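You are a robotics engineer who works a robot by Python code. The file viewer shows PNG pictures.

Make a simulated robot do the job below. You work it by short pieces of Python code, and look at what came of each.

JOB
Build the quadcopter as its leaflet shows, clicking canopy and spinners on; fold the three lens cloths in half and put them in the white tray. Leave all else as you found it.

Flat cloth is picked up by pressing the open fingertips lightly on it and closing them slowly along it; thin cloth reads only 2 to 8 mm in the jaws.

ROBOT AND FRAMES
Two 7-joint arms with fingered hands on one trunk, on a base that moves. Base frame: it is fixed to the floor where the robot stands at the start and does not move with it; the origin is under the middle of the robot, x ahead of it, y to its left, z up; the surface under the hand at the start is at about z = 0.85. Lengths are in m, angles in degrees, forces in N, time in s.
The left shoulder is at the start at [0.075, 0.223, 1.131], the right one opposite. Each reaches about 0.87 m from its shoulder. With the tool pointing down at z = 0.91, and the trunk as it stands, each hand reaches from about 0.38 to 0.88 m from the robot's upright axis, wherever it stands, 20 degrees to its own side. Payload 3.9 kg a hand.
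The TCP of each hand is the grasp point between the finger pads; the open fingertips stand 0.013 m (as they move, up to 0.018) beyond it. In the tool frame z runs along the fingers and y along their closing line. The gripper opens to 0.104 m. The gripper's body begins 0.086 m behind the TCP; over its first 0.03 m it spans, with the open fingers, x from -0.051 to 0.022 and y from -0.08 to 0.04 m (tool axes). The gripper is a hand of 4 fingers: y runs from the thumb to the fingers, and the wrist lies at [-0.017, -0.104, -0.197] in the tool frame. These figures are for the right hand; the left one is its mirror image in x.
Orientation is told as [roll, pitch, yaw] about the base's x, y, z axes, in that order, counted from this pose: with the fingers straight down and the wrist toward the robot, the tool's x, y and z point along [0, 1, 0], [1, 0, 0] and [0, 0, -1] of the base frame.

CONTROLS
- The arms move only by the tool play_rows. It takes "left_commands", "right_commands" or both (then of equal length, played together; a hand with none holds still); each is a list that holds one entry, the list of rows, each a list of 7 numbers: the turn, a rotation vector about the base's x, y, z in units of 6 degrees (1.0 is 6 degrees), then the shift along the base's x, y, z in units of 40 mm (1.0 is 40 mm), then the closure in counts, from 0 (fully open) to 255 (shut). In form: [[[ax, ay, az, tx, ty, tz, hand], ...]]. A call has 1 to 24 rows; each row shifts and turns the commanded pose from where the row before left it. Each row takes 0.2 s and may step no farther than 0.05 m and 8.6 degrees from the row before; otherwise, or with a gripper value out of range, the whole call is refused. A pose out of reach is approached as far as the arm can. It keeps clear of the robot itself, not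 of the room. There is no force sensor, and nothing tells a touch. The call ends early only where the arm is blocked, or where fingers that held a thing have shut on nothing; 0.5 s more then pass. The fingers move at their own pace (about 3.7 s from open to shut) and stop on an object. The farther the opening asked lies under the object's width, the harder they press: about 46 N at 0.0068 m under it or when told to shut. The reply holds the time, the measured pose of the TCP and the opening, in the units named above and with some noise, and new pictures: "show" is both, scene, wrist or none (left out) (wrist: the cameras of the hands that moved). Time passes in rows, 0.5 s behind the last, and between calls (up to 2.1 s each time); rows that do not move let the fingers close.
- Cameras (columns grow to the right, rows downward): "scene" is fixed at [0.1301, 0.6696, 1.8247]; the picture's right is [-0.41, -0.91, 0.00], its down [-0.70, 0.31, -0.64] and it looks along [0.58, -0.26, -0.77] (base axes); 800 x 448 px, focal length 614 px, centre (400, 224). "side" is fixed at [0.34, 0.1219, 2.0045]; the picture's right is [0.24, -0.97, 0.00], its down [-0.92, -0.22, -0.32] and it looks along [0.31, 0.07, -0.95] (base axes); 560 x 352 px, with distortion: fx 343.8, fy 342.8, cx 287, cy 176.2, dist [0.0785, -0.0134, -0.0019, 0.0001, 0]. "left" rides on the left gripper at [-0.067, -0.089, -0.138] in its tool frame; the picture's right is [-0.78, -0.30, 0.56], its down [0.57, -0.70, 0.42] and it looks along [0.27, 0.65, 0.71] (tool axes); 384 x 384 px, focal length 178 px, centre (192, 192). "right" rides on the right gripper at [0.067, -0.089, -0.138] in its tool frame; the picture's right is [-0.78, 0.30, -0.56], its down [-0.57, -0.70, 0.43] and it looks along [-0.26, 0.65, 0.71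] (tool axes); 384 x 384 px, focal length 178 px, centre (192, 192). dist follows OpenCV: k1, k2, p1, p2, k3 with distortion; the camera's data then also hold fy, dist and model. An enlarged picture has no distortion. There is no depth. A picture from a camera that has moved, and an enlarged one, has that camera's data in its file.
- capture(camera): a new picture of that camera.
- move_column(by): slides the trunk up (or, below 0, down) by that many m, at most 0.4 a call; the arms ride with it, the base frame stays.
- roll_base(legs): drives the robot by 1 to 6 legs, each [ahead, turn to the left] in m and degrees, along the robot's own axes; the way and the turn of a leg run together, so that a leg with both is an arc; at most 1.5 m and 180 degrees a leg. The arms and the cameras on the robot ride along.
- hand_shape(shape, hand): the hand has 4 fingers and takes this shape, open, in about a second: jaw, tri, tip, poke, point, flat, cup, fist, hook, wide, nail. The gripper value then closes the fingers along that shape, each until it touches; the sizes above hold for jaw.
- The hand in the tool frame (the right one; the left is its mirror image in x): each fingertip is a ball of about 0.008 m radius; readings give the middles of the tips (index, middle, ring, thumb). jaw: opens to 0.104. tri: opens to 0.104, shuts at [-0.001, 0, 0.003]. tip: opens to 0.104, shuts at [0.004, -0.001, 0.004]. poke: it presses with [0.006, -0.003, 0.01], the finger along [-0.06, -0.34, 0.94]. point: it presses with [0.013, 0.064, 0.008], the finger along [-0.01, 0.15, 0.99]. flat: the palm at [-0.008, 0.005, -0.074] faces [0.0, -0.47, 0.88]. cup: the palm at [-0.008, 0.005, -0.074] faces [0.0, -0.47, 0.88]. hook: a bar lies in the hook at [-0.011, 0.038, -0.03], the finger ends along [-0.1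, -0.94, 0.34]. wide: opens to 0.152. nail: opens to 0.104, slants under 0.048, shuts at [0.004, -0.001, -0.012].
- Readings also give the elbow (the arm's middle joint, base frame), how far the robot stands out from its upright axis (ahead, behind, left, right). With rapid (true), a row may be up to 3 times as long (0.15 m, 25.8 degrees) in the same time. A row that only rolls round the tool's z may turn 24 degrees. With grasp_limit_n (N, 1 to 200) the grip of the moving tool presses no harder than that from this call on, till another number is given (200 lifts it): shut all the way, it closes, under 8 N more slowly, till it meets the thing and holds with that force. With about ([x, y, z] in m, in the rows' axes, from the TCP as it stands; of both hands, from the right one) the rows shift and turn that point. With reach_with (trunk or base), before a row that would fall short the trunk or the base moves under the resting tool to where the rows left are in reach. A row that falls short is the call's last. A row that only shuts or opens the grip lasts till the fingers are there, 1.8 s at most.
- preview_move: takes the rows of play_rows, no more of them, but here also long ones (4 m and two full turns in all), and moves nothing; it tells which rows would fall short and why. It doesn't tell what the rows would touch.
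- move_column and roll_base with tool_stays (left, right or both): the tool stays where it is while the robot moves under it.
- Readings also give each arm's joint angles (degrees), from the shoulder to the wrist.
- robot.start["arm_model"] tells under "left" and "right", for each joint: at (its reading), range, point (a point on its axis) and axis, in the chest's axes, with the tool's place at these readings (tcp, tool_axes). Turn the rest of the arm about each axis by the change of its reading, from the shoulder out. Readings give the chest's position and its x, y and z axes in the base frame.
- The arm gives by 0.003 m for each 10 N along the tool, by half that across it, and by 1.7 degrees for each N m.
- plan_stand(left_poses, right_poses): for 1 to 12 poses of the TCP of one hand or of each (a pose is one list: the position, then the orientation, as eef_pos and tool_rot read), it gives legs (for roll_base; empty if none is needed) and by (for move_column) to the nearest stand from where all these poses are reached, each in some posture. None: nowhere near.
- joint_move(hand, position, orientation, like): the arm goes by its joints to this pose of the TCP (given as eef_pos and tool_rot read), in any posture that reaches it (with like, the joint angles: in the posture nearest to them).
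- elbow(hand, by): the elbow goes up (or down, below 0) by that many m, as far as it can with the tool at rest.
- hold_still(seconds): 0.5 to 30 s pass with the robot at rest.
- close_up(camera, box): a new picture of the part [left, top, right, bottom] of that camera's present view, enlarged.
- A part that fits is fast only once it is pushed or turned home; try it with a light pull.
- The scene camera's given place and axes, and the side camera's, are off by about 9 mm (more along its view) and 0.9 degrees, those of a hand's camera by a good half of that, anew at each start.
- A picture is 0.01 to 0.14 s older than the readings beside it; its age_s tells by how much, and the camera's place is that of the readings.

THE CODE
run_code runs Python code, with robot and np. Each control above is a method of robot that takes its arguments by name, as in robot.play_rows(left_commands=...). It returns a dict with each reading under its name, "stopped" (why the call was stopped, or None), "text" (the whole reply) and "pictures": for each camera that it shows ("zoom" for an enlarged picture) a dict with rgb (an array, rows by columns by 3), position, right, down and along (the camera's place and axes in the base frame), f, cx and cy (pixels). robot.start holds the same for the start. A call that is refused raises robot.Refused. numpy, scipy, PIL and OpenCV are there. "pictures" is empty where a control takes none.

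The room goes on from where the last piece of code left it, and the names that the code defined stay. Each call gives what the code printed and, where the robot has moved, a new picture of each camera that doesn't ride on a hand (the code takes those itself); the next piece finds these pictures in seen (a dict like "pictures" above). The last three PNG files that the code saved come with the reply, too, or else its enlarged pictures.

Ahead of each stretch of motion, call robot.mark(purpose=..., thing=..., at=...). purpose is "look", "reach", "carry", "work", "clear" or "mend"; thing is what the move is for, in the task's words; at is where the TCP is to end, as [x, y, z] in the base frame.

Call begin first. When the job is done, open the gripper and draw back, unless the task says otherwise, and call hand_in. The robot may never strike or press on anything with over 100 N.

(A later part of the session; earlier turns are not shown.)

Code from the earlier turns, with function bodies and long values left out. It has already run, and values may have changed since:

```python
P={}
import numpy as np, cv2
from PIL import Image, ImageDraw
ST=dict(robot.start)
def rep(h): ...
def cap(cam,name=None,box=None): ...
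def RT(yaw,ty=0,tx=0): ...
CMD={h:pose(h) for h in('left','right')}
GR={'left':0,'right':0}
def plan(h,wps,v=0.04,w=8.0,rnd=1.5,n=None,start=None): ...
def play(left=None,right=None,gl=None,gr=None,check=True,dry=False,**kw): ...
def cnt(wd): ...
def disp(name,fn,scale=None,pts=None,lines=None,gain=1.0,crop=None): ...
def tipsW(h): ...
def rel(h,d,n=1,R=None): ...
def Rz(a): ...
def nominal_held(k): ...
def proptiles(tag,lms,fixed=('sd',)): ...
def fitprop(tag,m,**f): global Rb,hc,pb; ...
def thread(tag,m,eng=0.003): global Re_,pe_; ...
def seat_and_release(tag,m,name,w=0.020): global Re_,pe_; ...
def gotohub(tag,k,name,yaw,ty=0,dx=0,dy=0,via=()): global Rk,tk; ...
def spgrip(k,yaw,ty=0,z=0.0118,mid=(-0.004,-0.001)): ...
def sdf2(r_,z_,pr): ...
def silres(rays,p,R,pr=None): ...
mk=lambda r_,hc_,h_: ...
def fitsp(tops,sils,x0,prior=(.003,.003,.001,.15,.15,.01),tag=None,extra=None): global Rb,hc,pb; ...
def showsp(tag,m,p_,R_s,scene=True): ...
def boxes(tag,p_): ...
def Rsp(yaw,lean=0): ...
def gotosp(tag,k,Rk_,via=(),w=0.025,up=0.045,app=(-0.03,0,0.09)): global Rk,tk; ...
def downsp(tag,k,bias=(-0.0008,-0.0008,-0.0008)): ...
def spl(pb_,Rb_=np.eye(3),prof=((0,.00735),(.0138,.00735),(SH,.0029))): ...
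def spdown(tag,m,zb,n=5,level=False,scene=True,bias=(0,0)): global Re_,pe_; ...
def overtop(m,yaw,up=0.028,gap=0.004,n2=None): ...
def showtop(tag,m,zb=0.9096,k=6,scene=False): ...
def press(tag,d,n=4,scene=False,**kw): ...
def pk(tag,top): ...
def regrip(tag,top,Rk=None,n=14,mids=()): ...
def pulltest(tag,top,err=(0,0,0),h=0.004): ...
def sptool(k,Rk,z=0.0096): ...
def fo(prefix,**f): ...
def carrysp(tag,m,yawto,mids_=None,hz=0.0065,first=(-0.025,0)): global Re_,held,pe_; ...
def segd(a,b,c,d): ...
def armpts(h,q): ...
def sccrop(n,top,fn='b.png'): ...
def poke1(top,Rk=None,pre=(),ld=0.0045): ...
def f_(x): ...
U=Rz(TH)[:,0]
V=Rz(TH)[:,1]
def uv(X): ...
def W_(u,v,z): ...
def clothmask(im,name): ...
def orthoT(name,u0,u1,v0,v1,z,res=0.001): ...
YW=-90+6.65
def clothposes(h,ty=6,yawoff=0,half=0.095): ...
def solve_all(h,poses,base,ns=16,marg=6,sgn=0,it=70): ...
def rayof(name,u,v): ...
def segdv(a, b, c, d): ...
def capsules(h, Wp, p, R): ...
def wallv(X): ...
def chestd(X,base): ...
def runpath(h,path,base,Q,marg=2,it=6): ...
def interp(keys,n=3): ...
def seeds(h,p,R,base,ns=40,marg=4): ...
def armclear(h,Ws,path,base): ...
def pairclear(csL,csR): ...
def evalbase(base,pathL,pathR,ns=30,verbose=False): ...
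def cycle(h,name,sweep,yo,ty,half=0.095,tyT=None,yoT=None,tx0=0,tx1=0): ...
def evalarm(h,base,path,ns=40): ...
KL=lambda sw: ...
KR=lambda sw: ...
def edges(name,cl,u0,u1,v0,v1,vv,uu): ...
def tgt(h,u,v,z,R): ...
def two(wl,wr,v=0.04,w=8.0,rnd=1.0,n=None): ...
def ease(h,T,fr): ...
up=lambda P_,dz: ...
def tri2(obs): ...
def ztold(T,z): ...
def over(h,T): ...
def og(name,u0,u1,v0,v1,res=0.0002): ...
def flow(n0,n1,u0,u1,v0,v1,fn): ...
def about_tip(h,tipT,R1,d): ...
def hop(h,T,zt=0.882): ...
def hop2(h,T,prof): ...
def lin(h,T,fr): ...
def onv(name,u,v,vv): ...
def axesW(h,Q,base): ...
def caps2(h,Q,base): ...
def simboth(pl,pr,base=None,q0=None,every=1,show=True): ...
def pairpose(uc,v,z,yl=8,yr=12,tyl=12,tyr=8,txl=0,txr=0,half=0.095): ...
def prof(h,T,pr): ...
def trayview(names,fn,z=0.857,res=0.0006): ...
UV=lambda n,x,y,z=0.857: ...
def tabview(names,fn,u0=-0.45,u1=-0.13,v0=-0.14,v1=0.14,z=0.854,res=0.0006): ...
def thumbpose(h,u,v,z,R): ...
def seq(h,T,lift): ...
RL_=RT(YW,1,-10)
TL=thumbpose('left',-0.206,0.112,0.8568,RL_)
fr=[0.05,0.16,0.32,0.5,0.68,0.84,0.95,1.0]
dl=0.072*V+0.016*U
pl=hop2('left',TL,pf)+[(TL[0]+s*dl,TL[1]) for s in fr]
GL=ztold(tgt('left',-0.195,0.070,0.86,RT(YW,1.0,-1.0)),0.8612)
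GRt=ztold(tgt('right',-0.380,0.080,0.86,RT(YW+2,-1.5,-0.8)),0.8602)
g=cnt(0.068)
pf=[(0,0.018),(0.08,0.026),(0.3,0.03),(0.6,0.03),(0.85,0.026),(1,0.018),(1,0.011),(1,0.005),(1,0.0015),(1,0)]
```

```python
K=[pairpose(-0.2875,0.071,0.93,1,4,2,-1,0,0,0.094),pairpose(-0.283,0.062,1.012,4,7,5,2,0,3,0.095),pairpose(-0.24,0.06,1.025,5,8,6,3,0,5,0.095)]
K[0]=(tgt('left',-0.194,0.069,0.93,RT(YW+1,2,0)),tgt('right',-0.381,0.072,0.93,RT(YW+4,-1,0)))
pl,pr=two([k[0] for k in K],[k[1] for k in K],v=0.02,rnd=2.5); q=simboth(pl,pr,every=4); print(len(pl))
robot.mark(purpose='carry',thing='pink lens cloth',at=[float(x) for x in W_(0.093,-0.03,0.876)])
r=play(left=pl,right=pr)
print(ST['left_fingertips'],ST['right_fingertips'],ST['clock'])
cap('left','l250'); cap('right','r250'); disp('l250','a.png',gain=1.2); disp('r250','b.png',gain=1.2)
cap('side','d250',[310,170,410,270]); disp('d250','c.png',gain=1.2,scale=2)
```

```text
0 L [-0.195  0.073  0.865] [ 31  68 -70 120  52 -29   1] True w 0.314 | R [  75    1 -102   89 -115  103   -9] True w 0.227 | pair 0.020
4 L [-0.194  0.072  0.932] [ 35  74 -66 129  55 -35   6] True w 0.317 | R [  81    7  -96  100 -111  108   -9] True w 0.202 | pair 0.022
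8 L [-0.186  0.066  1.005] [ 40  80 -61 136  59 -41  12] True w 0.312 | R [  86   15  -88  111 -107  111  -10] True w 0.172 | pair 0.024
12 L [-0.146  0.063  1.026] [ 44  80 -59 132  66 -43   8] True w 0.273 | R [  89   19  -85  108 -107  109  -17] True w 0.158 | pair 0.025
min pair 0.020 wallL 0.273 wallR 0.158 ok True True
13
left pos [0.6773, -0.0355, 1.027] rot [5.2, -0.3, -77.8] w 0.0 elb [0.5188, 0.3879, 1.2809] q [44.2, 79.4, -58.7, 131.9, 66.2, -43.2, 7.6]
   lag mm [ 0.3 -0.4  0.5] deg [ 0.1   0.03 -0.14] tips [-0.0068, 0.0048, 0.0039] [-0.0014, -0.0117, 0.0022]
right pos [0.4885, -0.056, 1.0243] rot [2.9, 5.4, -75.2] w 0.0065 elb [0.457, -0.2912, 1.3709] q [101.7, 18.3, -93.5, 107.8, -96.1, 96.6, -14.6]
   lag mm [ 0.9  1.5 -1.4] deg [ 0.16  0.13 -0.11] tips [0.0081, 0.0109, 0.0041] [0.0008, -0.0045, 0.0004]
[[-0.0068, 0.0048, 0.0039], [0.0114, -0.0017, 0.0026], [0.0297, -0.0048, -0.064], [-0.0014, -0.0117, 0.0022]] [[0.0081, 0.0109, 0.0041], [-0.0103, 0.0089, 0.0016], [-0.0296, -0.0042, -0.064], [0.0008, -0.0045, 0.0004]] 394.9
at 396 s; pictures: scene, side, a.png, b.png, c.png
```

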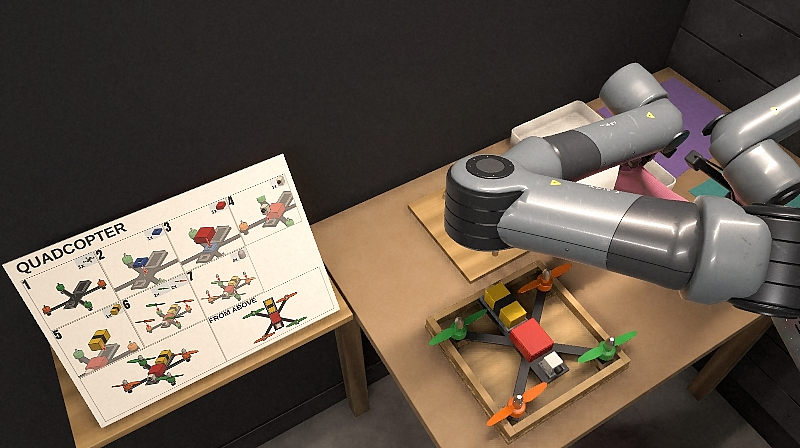

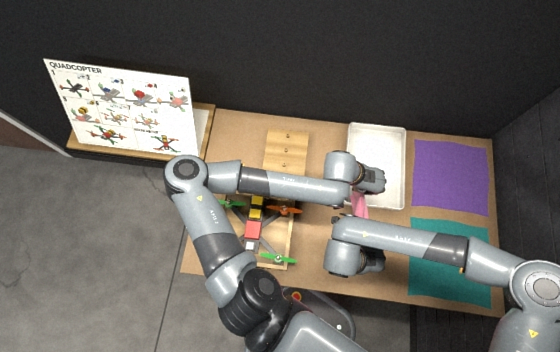

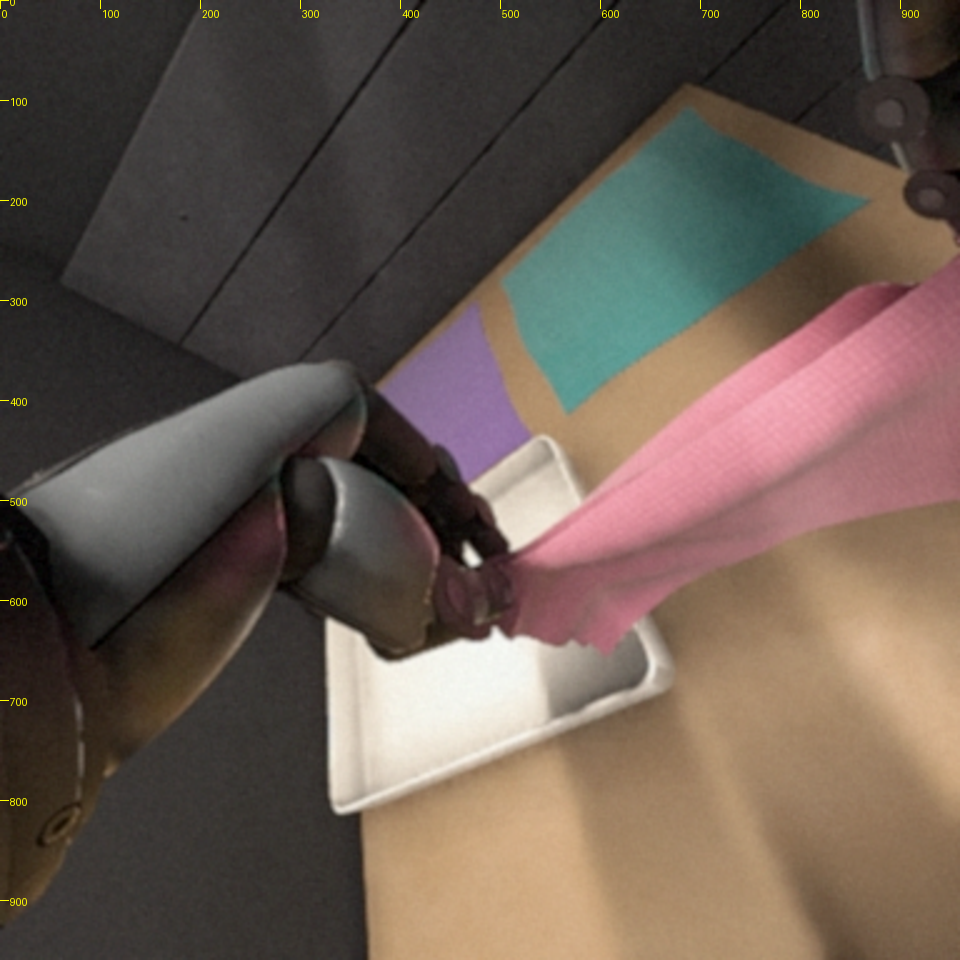

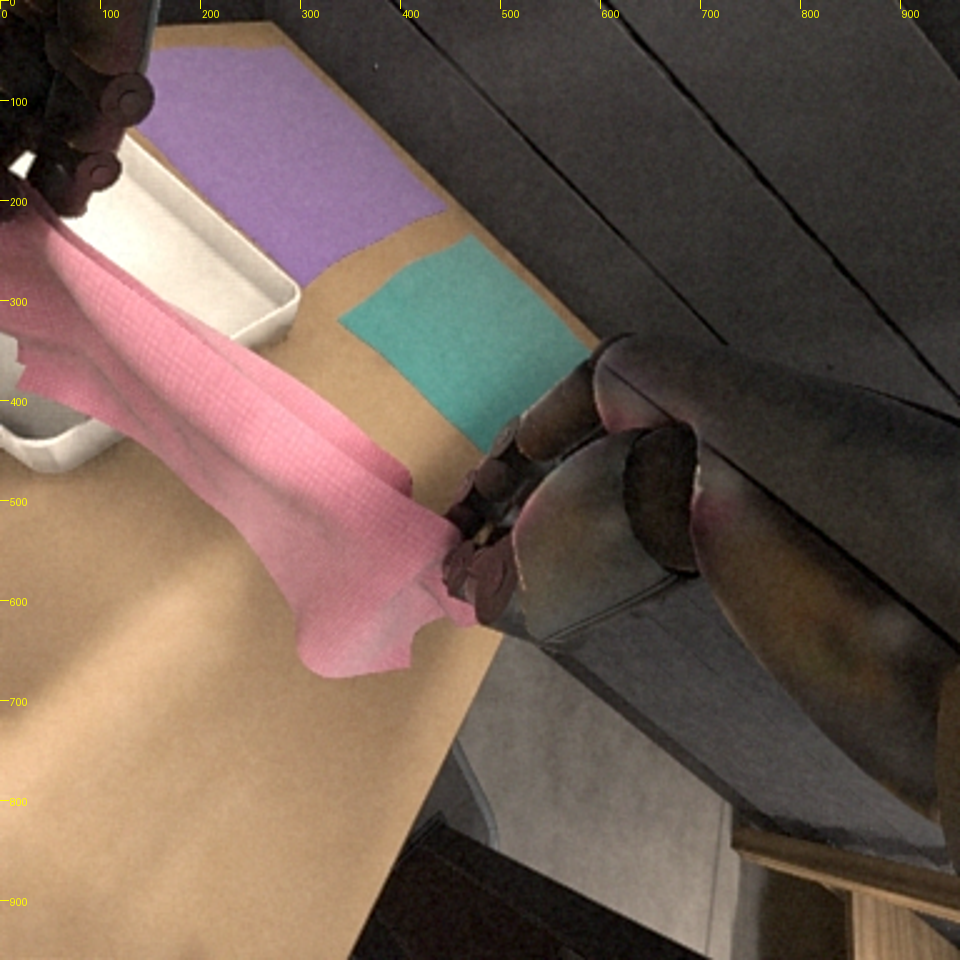

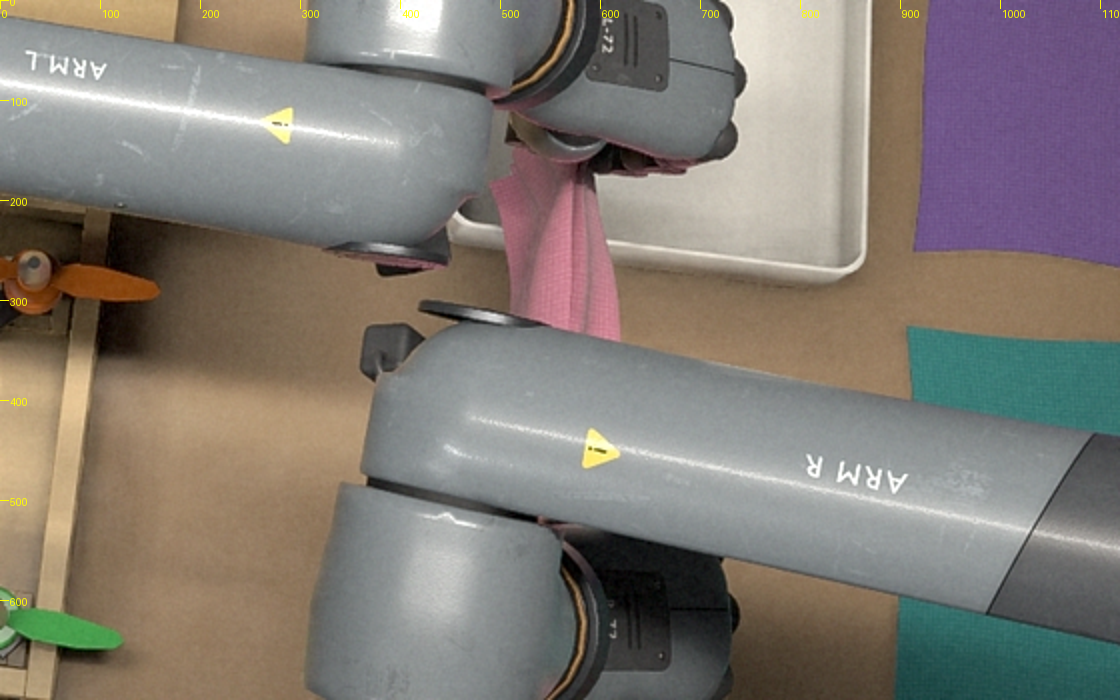

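```python
K=[pairpose(-0.002,0.078,1.018,txr=12),pairpose(-0.002,0.08,0.982,txr=12)]
pl,pr=two([k[0] for k in K],[k[1] for k in K],v=0.028,rnd=2.0); q=simboth(pl,pr,every=4); print(len(pl))
K2=[pairpose(-0.001,0.066,0.957,txr=11),pairpose(-0.001,0.03,0.938,txr=8,half=0.096),pairpose(-0.001,-0.012,0.901,txr=6,txl=4,half=0.096),pairpose(-0.001,-0.034,0.877,txr=6,txl=6,half=0.096)]
pl2=plan('left',[k[0] for k in K2],0.011,8,1.0,n=15,start=pl[-1]); pr2=plan('right',[k[1] for k in K2],0.011,8,1.0,n=15,start=pr[-1]); simboth(pl2,pr2,q0=q,every=7)
r=play(left=(pl+pl2),right=(pr+pr2))
print(ST['left_fingertips'],ST['right_fingertips'],ST['clock'])
cap('left','l251'); cap('right','r251'); disp('l251','a.png',gain=1.2); disp('r251','b.png',gain=1.2); trayview(['l251','r251'],'c.png')
```

```text
0 L [-0.139  0.064  1.026] [ 44  79 -59 131  67 -43   7] True w 0.267 | R [102  18 -93 107 -96  96 -16] True w 0.180 | pair 0.024
4 L [-0.037  0.071  1.023] [ 50  74 -59 113  79 -43 -10] True w 0.168 | R [101  16 -93  89 -99  91 -31] True w 0.191 | pair 0.026
8 L [0.072 0.079 1.018] [ 56  63 -58  87  88 -46 -29] True w 0.062 | R [  98    7  -92   62 -101   85  -48] True w 0.229 | pair 0.029
11 L [0.091 0.082 0.983] [ 55  59 -59  79  89 -44 -35] True w 0.044 | R [  95    2  -94   53 -102   81  -51] True w 0.222 | pair 0.028
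min pair 0.024 wallL 0.044 wallR 0.180 ok True True
12
0 L [0.091 0.08  0.978] [ 55  58 -60  79  89 -44 -35] True w 0.044 | R [  94    2  -94   53 -103   81  -51] True w 0.222 | pair 0.028
7 L [0.093 0.021 0.929] [ 58  44 -63  65  85 -41 -35] True w 0.042 | R [  90    4 -100   54 -107   77  -51] True w 0.224 | pair 0.028
14 L [ 0.093 -0.032  0.878] [ 64  23 -65  34  88 -42 -45] True w 0.040 | R [  85    6 -104   52 -110   71  -52] True w 0.210 | pair 0.026
min pair 0.026 wallL 0.040 wallR 0.210 ok True True
left pos [0.9249, -0.1023, 0.8783] rot [11.3, 5.8, -75.1] w 0.0 elb [0.5828, 0.1181, 1.203] q [64.3, 22.1, -64.4, 33.3, 87.0, -42.7, -45.6]
   lag mm [-0.1 -0.8  0.7] deg [ 0.17 -0.06 -0.06] tips [-0.0068, 0.0048, 0.0039] [-0.0014, -0.0117, 0.0022]
right pos [0.7359, -0.1231, 0.8751] rot [8.1, 6.2, -70.9] w 0.0046 elb [0.4608, -0.259, 1.2638] q [85.1, 5.7, -104.5, 50.9, -109.8, 70.1, -52.2]
   lag mm [ 1.4  1.  -1.7] deg [ 0.19 -0.15  0.15] tips [0.0087, 0.0098, 0.005] [0.0013, -0.0054, 0.0014]
[[-0.0068, 0.0048, 0.0039], [0.0114, -0.0017, 0.0026], [0.0297, -0.0048, -0.064], [-0.0014, -0.0117, 0.0022]] [[0.0087, 0.0098, 0.005], [-0.0103, 0.0089, 0.0016], [-0.0296, -0.0042, -0.064], [0.0013, -0.0054, 0.0014]] 402.4
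at 402 s; pictures: scene, side, a.png, b.png, c.png
```

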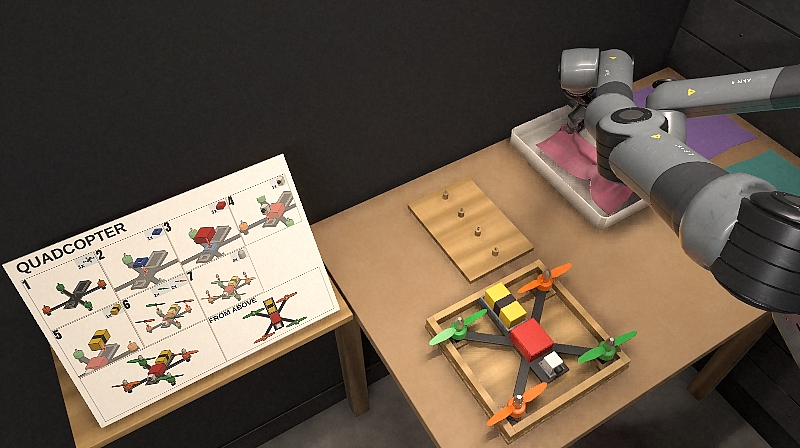

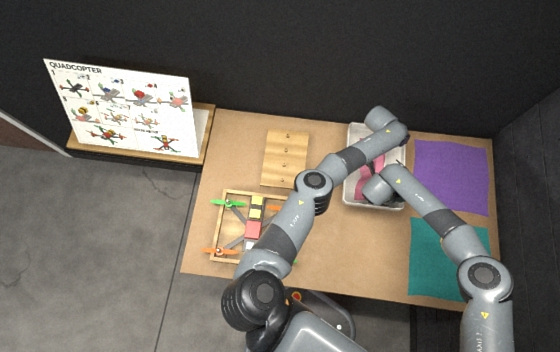

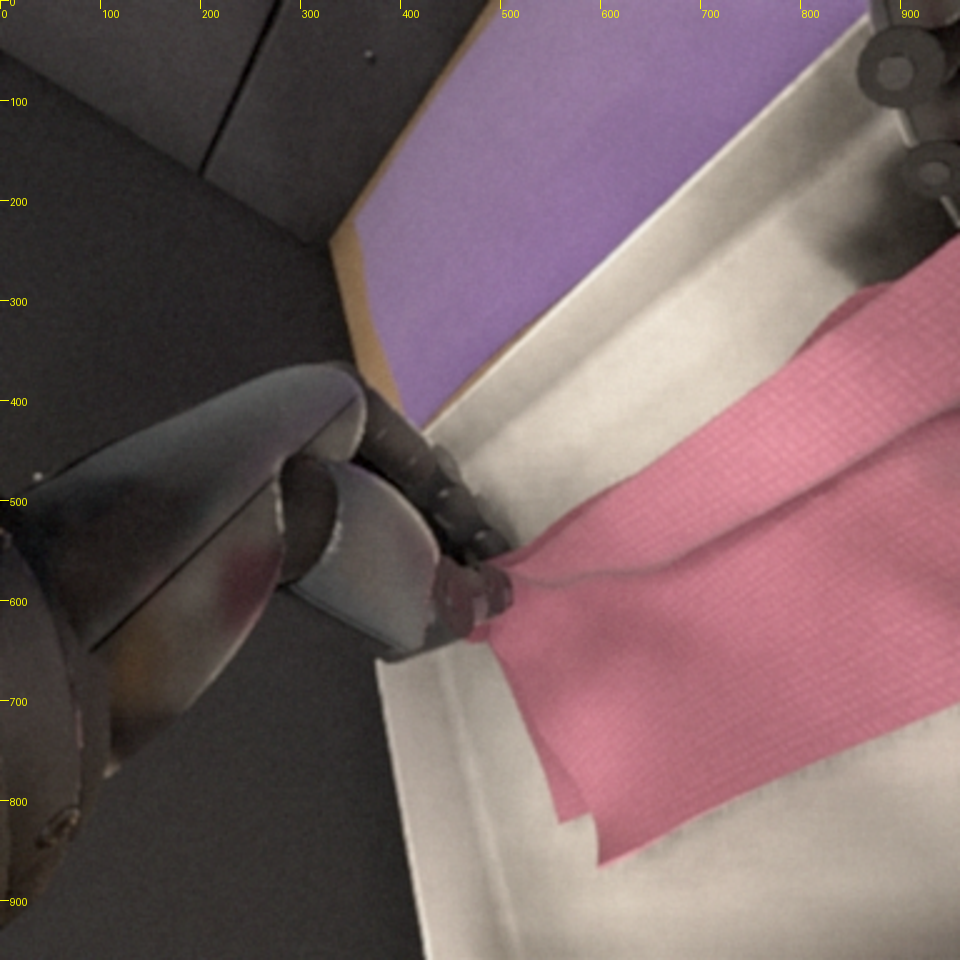

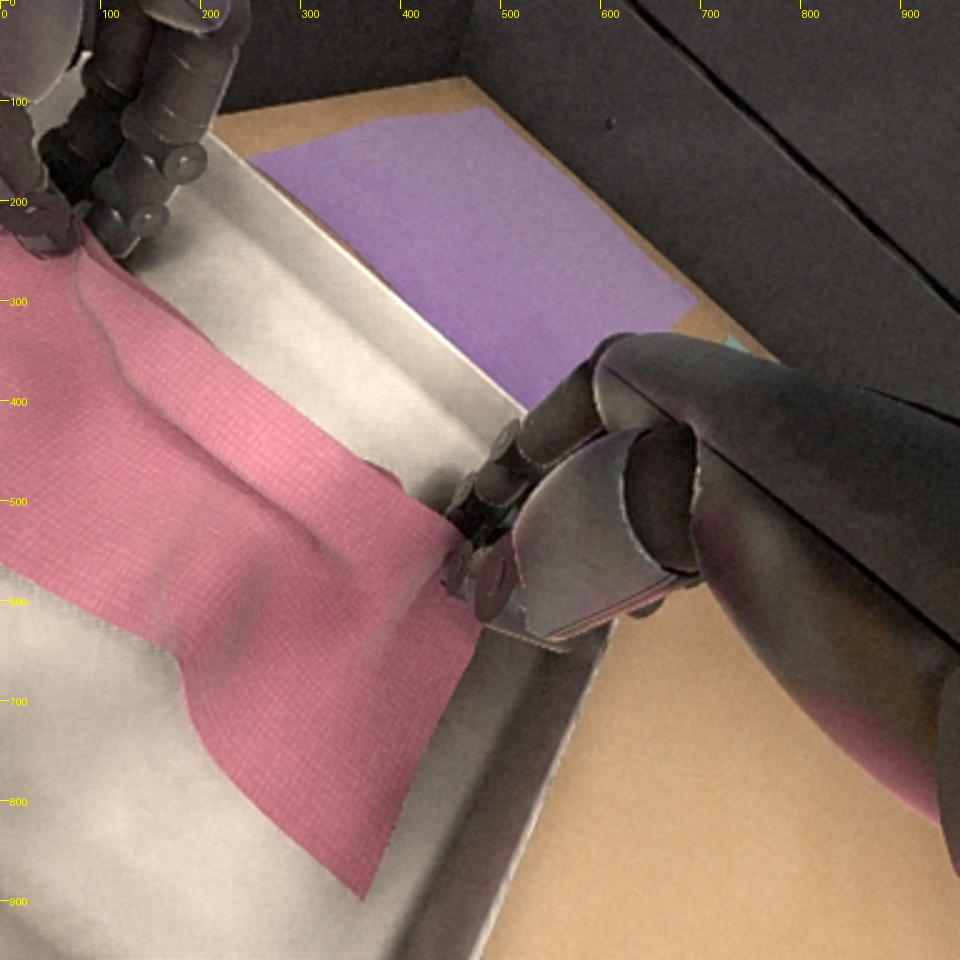

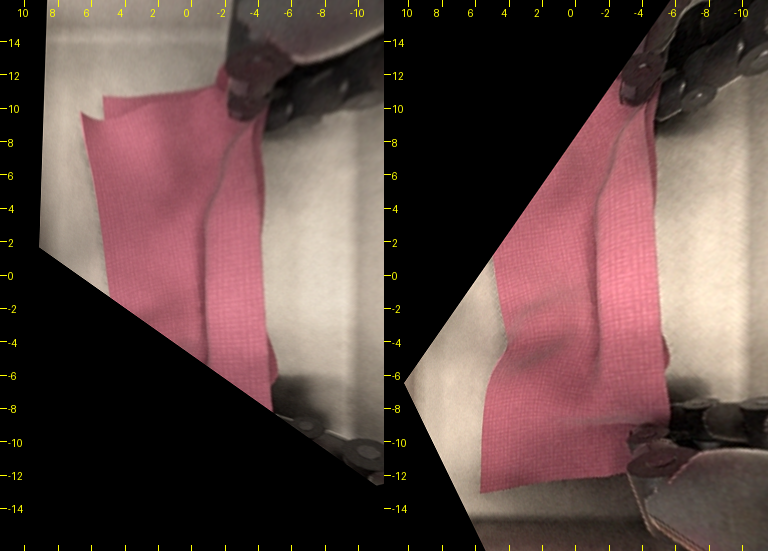

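```python
import inspect
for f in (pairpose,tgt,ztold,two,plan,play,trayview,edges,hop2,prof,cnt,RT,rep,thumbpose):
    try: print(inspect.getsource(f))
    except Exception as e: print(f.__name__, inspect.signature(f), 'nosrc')
rep()
```

```text
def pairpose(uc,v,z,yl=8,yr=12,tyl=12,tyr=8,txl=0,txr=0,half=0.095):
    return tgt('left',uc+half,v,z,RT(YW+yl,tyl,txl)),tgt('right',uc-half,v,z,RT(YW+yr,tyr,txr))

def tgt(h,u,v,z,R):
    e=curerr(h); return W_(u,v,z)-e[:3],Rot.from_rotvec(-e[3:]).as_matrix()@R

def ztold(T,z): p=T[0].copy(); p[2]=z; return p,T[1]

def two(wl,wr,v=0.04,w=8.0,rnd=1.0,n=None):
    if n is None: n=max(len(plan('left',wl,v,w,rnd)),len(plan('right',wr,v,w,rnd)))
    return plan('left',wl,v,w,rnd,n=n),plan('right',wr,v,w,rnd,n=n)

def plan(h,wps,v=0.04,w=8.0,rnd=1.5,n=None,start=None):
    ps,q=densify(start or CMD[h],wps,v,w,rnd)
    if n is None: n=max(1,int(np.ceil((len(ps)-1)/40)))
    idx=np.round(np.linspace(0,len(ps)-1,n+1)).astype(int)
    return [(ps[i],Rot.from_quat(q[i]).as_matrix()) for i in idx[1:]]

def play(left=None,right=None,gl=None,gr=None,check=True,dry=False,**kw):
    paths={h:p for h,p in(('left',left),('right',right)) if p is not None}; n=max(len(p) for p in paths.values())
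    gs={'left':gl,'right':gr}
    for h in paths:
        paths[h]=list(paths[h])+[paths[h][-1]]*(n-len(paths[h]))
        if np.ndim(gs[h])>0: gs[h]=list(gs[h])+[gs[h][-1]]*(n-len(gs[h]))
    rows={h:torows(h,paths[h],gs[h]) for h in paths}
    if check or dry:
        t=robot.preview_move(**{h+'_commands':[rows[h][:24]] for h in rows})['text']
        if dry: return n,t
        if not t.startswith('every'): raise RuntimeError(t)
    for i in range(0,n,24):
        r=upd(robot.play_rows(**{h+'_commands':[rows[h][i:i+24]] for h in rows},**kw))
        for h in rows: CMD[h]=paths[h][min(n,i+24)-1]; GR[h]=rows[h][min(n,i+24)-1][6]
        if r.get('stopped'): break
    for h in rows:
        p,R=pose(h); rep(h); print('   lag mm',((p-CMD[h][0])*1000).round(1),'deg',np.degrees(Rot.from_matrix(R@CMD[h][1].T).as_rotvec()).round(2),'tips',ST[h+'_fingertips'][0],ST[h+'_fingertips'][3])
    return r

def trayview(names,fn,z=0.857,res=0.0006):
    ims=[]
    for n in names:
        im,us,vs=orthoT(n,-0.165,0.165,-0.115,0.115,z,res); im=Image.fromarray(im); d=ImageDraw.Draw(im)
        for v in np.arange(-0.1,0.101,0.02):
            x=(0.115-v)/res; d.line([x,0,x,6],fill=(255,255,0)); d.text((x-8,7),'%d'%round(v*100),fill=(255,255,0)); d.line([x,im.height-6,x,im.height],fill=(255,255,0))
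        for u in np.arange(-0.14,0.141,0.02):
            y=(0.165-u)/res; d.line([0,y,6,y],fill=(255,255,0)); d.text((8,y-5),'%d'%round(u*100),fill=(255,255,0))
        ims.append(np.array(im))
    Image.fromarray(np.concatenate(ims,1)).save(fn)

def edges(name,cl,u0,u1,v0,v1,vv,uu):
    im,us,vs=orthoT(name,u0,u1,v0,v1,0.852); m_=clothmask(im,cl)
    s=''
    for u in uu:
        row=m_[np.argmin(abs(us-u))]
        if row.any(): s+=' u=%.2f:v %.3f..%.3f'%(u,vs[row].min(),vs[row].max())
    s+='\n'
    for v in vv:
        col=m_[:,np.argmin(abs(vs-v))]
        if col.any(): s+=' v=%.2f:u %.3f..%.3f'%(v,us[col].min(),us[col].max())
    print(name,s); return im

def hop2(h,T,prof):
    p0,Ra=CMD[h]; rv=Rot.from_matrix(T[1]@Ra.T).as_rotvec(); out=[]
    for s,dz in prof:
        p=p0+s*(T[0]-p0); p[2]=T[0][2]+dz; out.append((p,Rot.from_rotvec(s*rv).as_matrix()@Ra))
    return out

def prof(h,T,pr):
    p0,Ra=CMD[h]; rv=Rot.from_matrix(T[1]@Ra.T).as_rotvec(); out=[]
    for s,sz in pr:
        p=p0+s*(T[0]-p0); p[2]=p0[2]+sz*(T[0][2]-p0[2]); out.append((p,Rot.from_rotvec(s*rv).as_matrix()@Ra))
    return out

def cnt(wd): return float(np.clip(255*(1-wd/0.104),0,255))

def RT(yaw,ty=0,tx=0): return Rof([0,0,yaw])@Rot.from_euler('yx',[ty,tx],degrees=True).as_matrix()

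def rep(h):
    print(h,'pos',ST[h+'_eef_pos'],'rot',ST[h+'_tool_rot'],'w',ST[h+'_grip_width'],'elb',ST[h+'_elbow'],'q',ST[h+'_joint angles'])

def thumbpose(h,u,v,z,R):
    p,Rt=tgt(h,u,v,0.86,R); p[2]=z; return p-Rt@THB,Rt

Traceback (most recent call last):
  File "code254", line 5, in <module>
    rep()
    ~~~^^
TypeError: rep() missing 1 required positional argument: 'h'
at 402 s; pictures: none, as the robot has not moved
```

```python
rep('left'); rep('right')
for c in ('scene','side','left','right'): cap(c,c+'A')
trayview(['sceneA','sideA'],'/tmp/tv.png')
Image.fromarray(np.concatenate([P['leftA']['rgb'],P['rightA']['rgb']],1)).resize((1536,768)).save('/tmp/hands.png')
```

```text
left pos [0.9249, -0.1023, 0.8783] rot [11.3, 5.8, -75.1] w 0.0 elb [0.5828, 0.1181, 1.203] q [64.3, 22.1, -64.4, 33.3, 87.0, -42.7, -45.6]
right pos [0.7359, -0.1231, 0.8751] rot [8.1, 6.2, -70.9] w 0.0046 elb [0.4608, -0.259, 1.2638] q [85.1, 5.7, -104.5, 50.9, -109.8, 70.1, -52.2]
at 402 s; pictures: tv.png, hands.png
```

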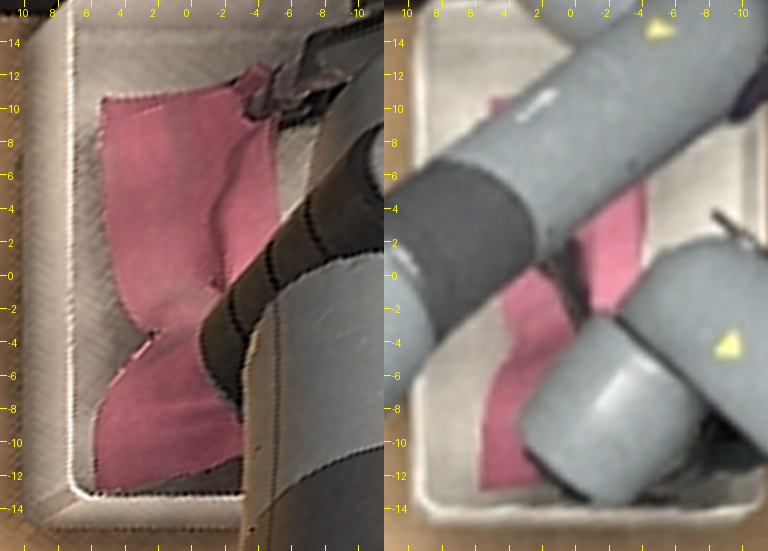

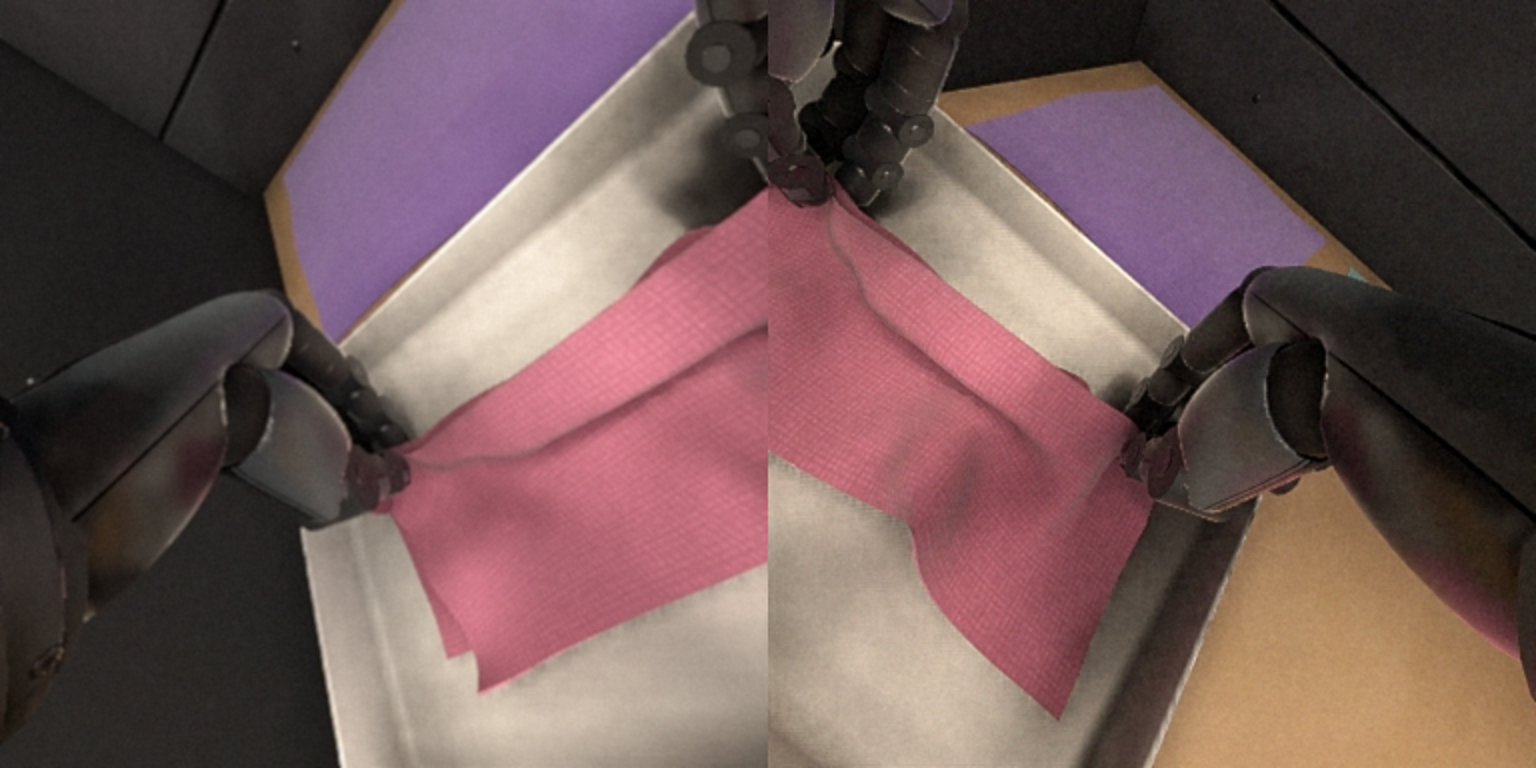

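```python
print([k for k in P.keys()][-30:])
a=cap('right','rz',[40,170,220,370])
b=cap('scene','sz',None)
def proj(n,X):
    p=P[n]; d=np.array(X)-np.array(p['position']); 
    return np.array([p['cx']+p['f']*d@np.array(p['right'])/(d@np.array(p['along'])),p['cy']+p['f']*d@np.array(p['down'])/(d@np.array(p['along']))])
c=proj('sz',W_(-0.07,0.02,0.86)); print(c)
cap('scene','sz2',[int(c[0]-50),int(c[1]-45),int(c[0]+50),int(c[1]+45)])
Image.fromarray(P['rz']['rgb']).save('/tmp/a.png'); Image.fromarray(P['sz2']['rgb']).save('/tmp/b.png')
```

```text
['l242', 'r242', 'l243', 'r243', 'l244', 'r244', 'l245', 'r245', 'd245', 'l246', 'r246', 'd246', 'l247', 'r247', 'd247', 'l248', 'r248', 'd248', 'l249', 'r249', 'd249', 'l250', 'r250', 'd250', 'l251', 'r251', 'sceneA', 'sideA', 'leftA', 'rightA']
[597.2014 198.7539]
at 402 s; pictures: a.png, b.png
```

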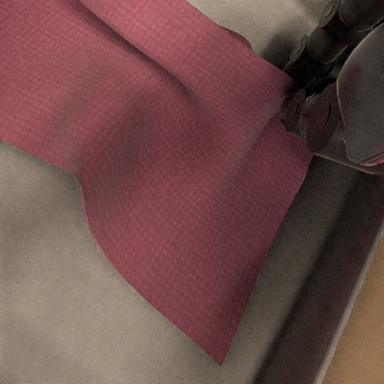

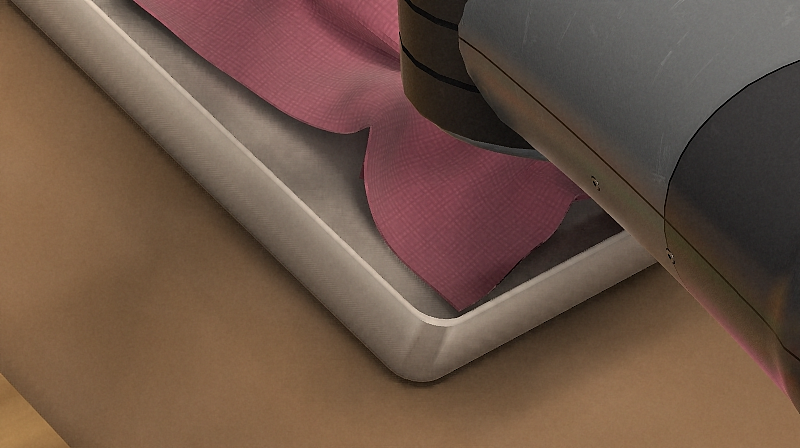

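```python
def proj(n,X):
    p=P[n] if isinstance(n,str) else n; d=np.array(X)-np.array(p['position']); 
    z=d@np.array(p['along'])
    return np.stack([p['cx']+p['f']*(d@np.array(p['right']))/z,p['cy']+p['f']*(d@np.array(p['down']))/z],-1)
rows=[]
for k in (247,248,249,250,251):
    rows.append(np.concatenate([P['l%d'%k]['rgb'],P['r%d'%k]['rgb']],0))
    print(k,P['l%d'%k]['st']['left_eef_pos'],P['l%d'%k]['rgb'].shape)
Image.fromarray(np.concatenate(rows,1)).save('/tmp/a.png')
```

```text
247 [0.6261, 0.0269, 0.8728] (384, 384, 3)
248 [0.6274, -0.0323, 0.8641] (384, 384, 3)
249 [0.6258, -0.0338, 0.8647] (384, 384, 3)
250 [0.6773, -0.0355, 1.027] (384, 384, 3)
251 [0.9249, -0.1023, 0.8783] (384, 384, 3)
at 402 s; pictures: a.png
```

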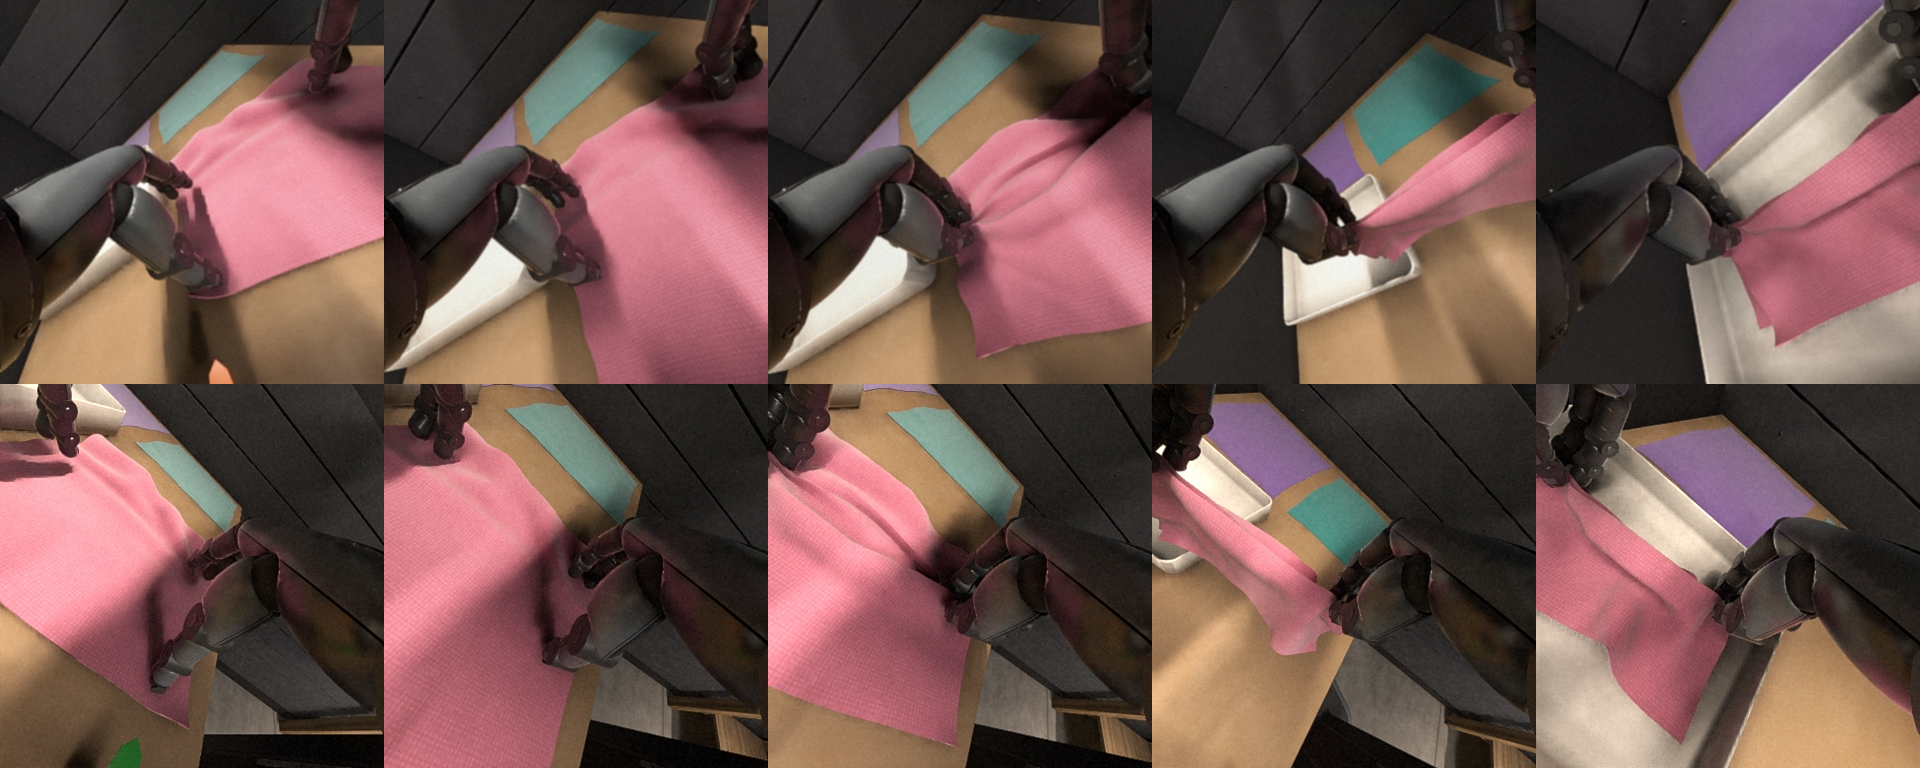

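```python
TL,TR=pairpose(-0.02,-0.04,0.95,txr=6,txl=3,half=0.096)
L0,R0_=CMD['left'],CMD['right']
pl=[L0,L0,L0,L0]+prof('left',TL,[(0,0.08),(0.02,0.25),(0.15,0.5),(0.45,0.75),(0.8,0.93),(1,1)])
pr=[R0_,R0_,R0_,R0_]+prof('right',TR,[(0,0.08),(0.02,0.25),(0.15,0.5),(0.45,0.75),(0.8,0.93),(1,1)])
simboth(pl,pr,every=3)
g=[cnt(0.035)]*7+[cnt(0.06)]*3
print(play(pl,pr,g,g,dry=True))
robot.mark(purpose='clear',thing='pink lens cloth',at=[float(x) for x in TL[0]])
r=play(pl,pr,g,g); print(r['stopped'])
for c in ('scene','side','left','right'): cap(c,c+'A')
trayview(['sceneA','sideA'],'/tmp/tv.png')
Image.fromarray(np.concatenate([P['leftA']['rgb'],P['rightA']['rgb']],1)).resize((1536,768)).save('/tmp/hands.png')
```

```text
0 L [ 0.093 -0.032  0.878] [ 64  22 -64  33  87 -43 -46] True w 0.040 | R [  85    6 -105   51 -110   70  -52] True w 0.211 | pair 0.026
3 L [ 0.093 -0.032  0.878] [ 64  22 -64  33  87 -43 -46] True w 0.040 | R [  85    6 -105   51 -110   70  -52] True w 0.211 | pair 0.026
6 L [ 0.091 -0.032  0.914] [ 64  30 -66  48  83 -44 -36] True w 0.043 | R [  89   10 -103   58 -108   73  -51] True w 0.197 | pair 0.027
9 L [ 0.079 -0.036  0.95 ] [ 62  39 -66  63  79 -43 -26] True w 0.055 | R [  93   16 -102   68 -107   76  -49] True w 0.176 | pair 0.029
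min pair 0.026 wallL 0.040 wallR 0.176 ok True True
(10, 'every row is in reach\nleft fingertips at the last pose, as now bent (base frame): [[0.907, -0.115, 0.944], [0.922, -0.103, 0.949], [0.927, -0.102, 1.019], [0.908, -0.097, 0.948]]\nright fingertips at the last pose, as now bent (base frame): [[0.729, -0.135, 0.943], [0.711, -0.14, 0.944], [0.682, -0.143, 1.008], [0.717, -0.124, 0.948]]')
left pos [0.9122, -0.108, 0.9495] rot [11.4, 1.9, -74.5] w 0.057 elb [0.597, 0.1971, 1.2261] q [63.1, 38.8, -67.1, 62.7, 80.6, -42.4, -26.3]
   lag mm [ 0.5 -0.2 -0.1] deg [-0.05  0.16 -0.17] tips [-0.0102, 0.0371, 0.0044] [0.0003, -0.0382, 0.0024]
right pos [0.7184, -0.1282, 0.948] rot [8.0, 6.1, -70.9] w 0.0572 elb [0.4611, -0.294, 1.321] q [93.2, 15.4, -102.2, 67.2, -106.8, 75.5, -48.7]
   lag mm [ 1.3  1.3 -1.9] deg [-0.13 -0.02  0.16] tips [0.0106, 0.0369, 0.0046] [0.0003, -0.0385, 0.0028]
None
at 405 s; pictures: scene, side, tv.png, hands.png
```

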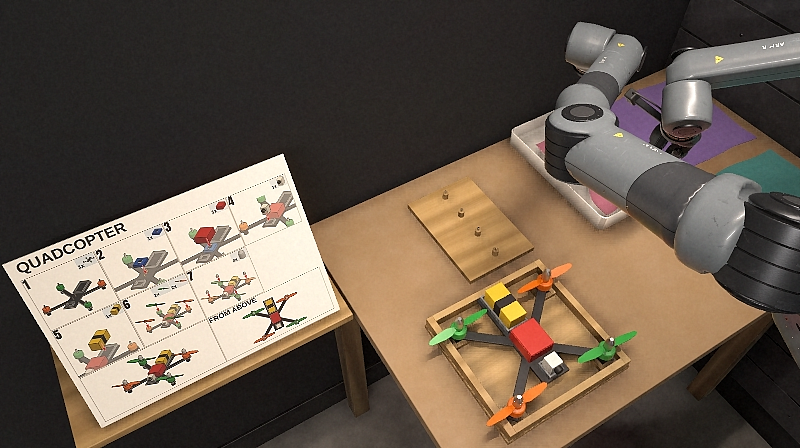

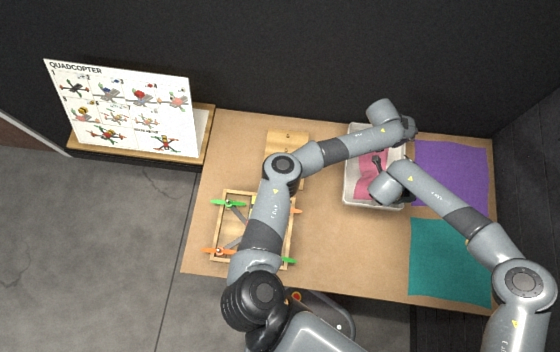

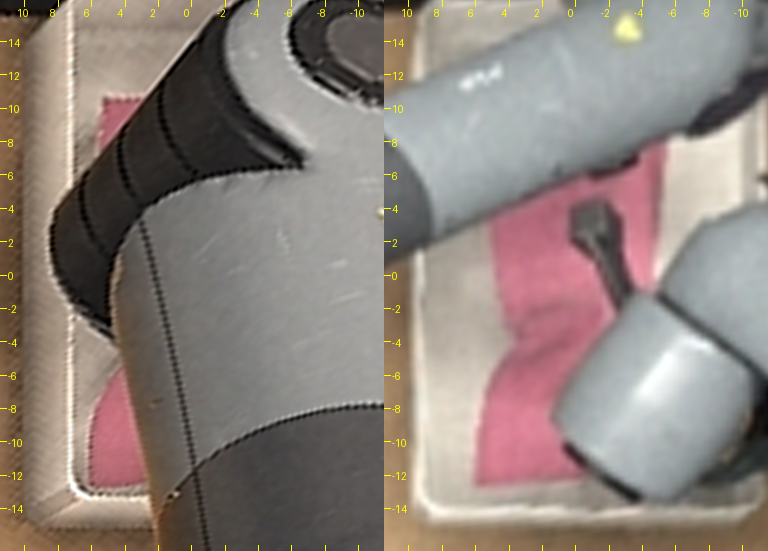

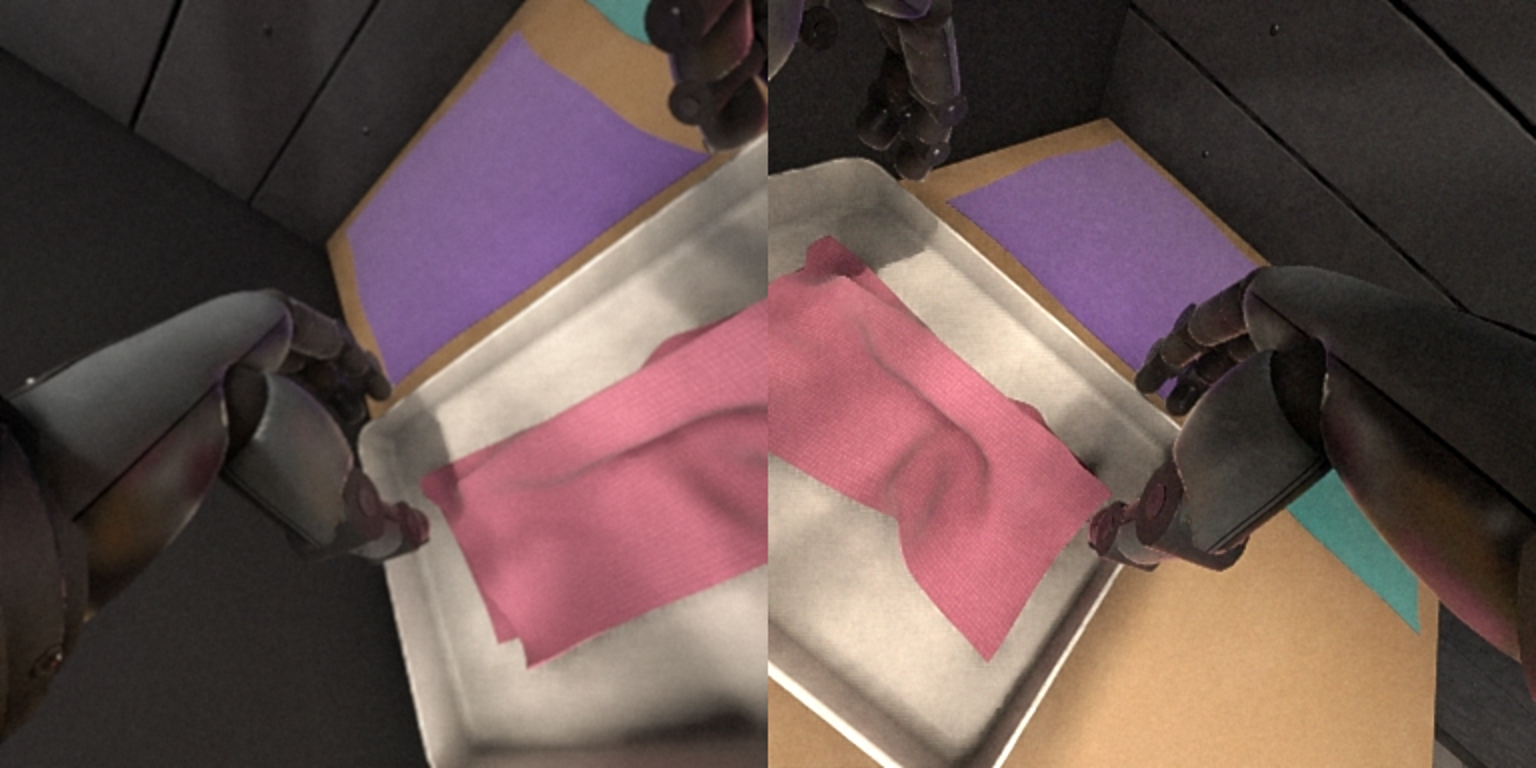

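```python
cap('right','rz',[0,110,230,340]); cap('right','rz2',[60,200,200,340]); cap('left','lz',[190,150,384,344])
Image.fromarray(np.concatenate([P['rz']['rgb'],P['rz2']['rgb'],P['lz']['rgb']],1)).resize((1728,576)).save('/tmp/a.png')
trayview(['leftA','rightA','rz'],'/tmp/tv.png',z=0.859)
```

```text
at 405 s; pictures: a.png, tv.png
```

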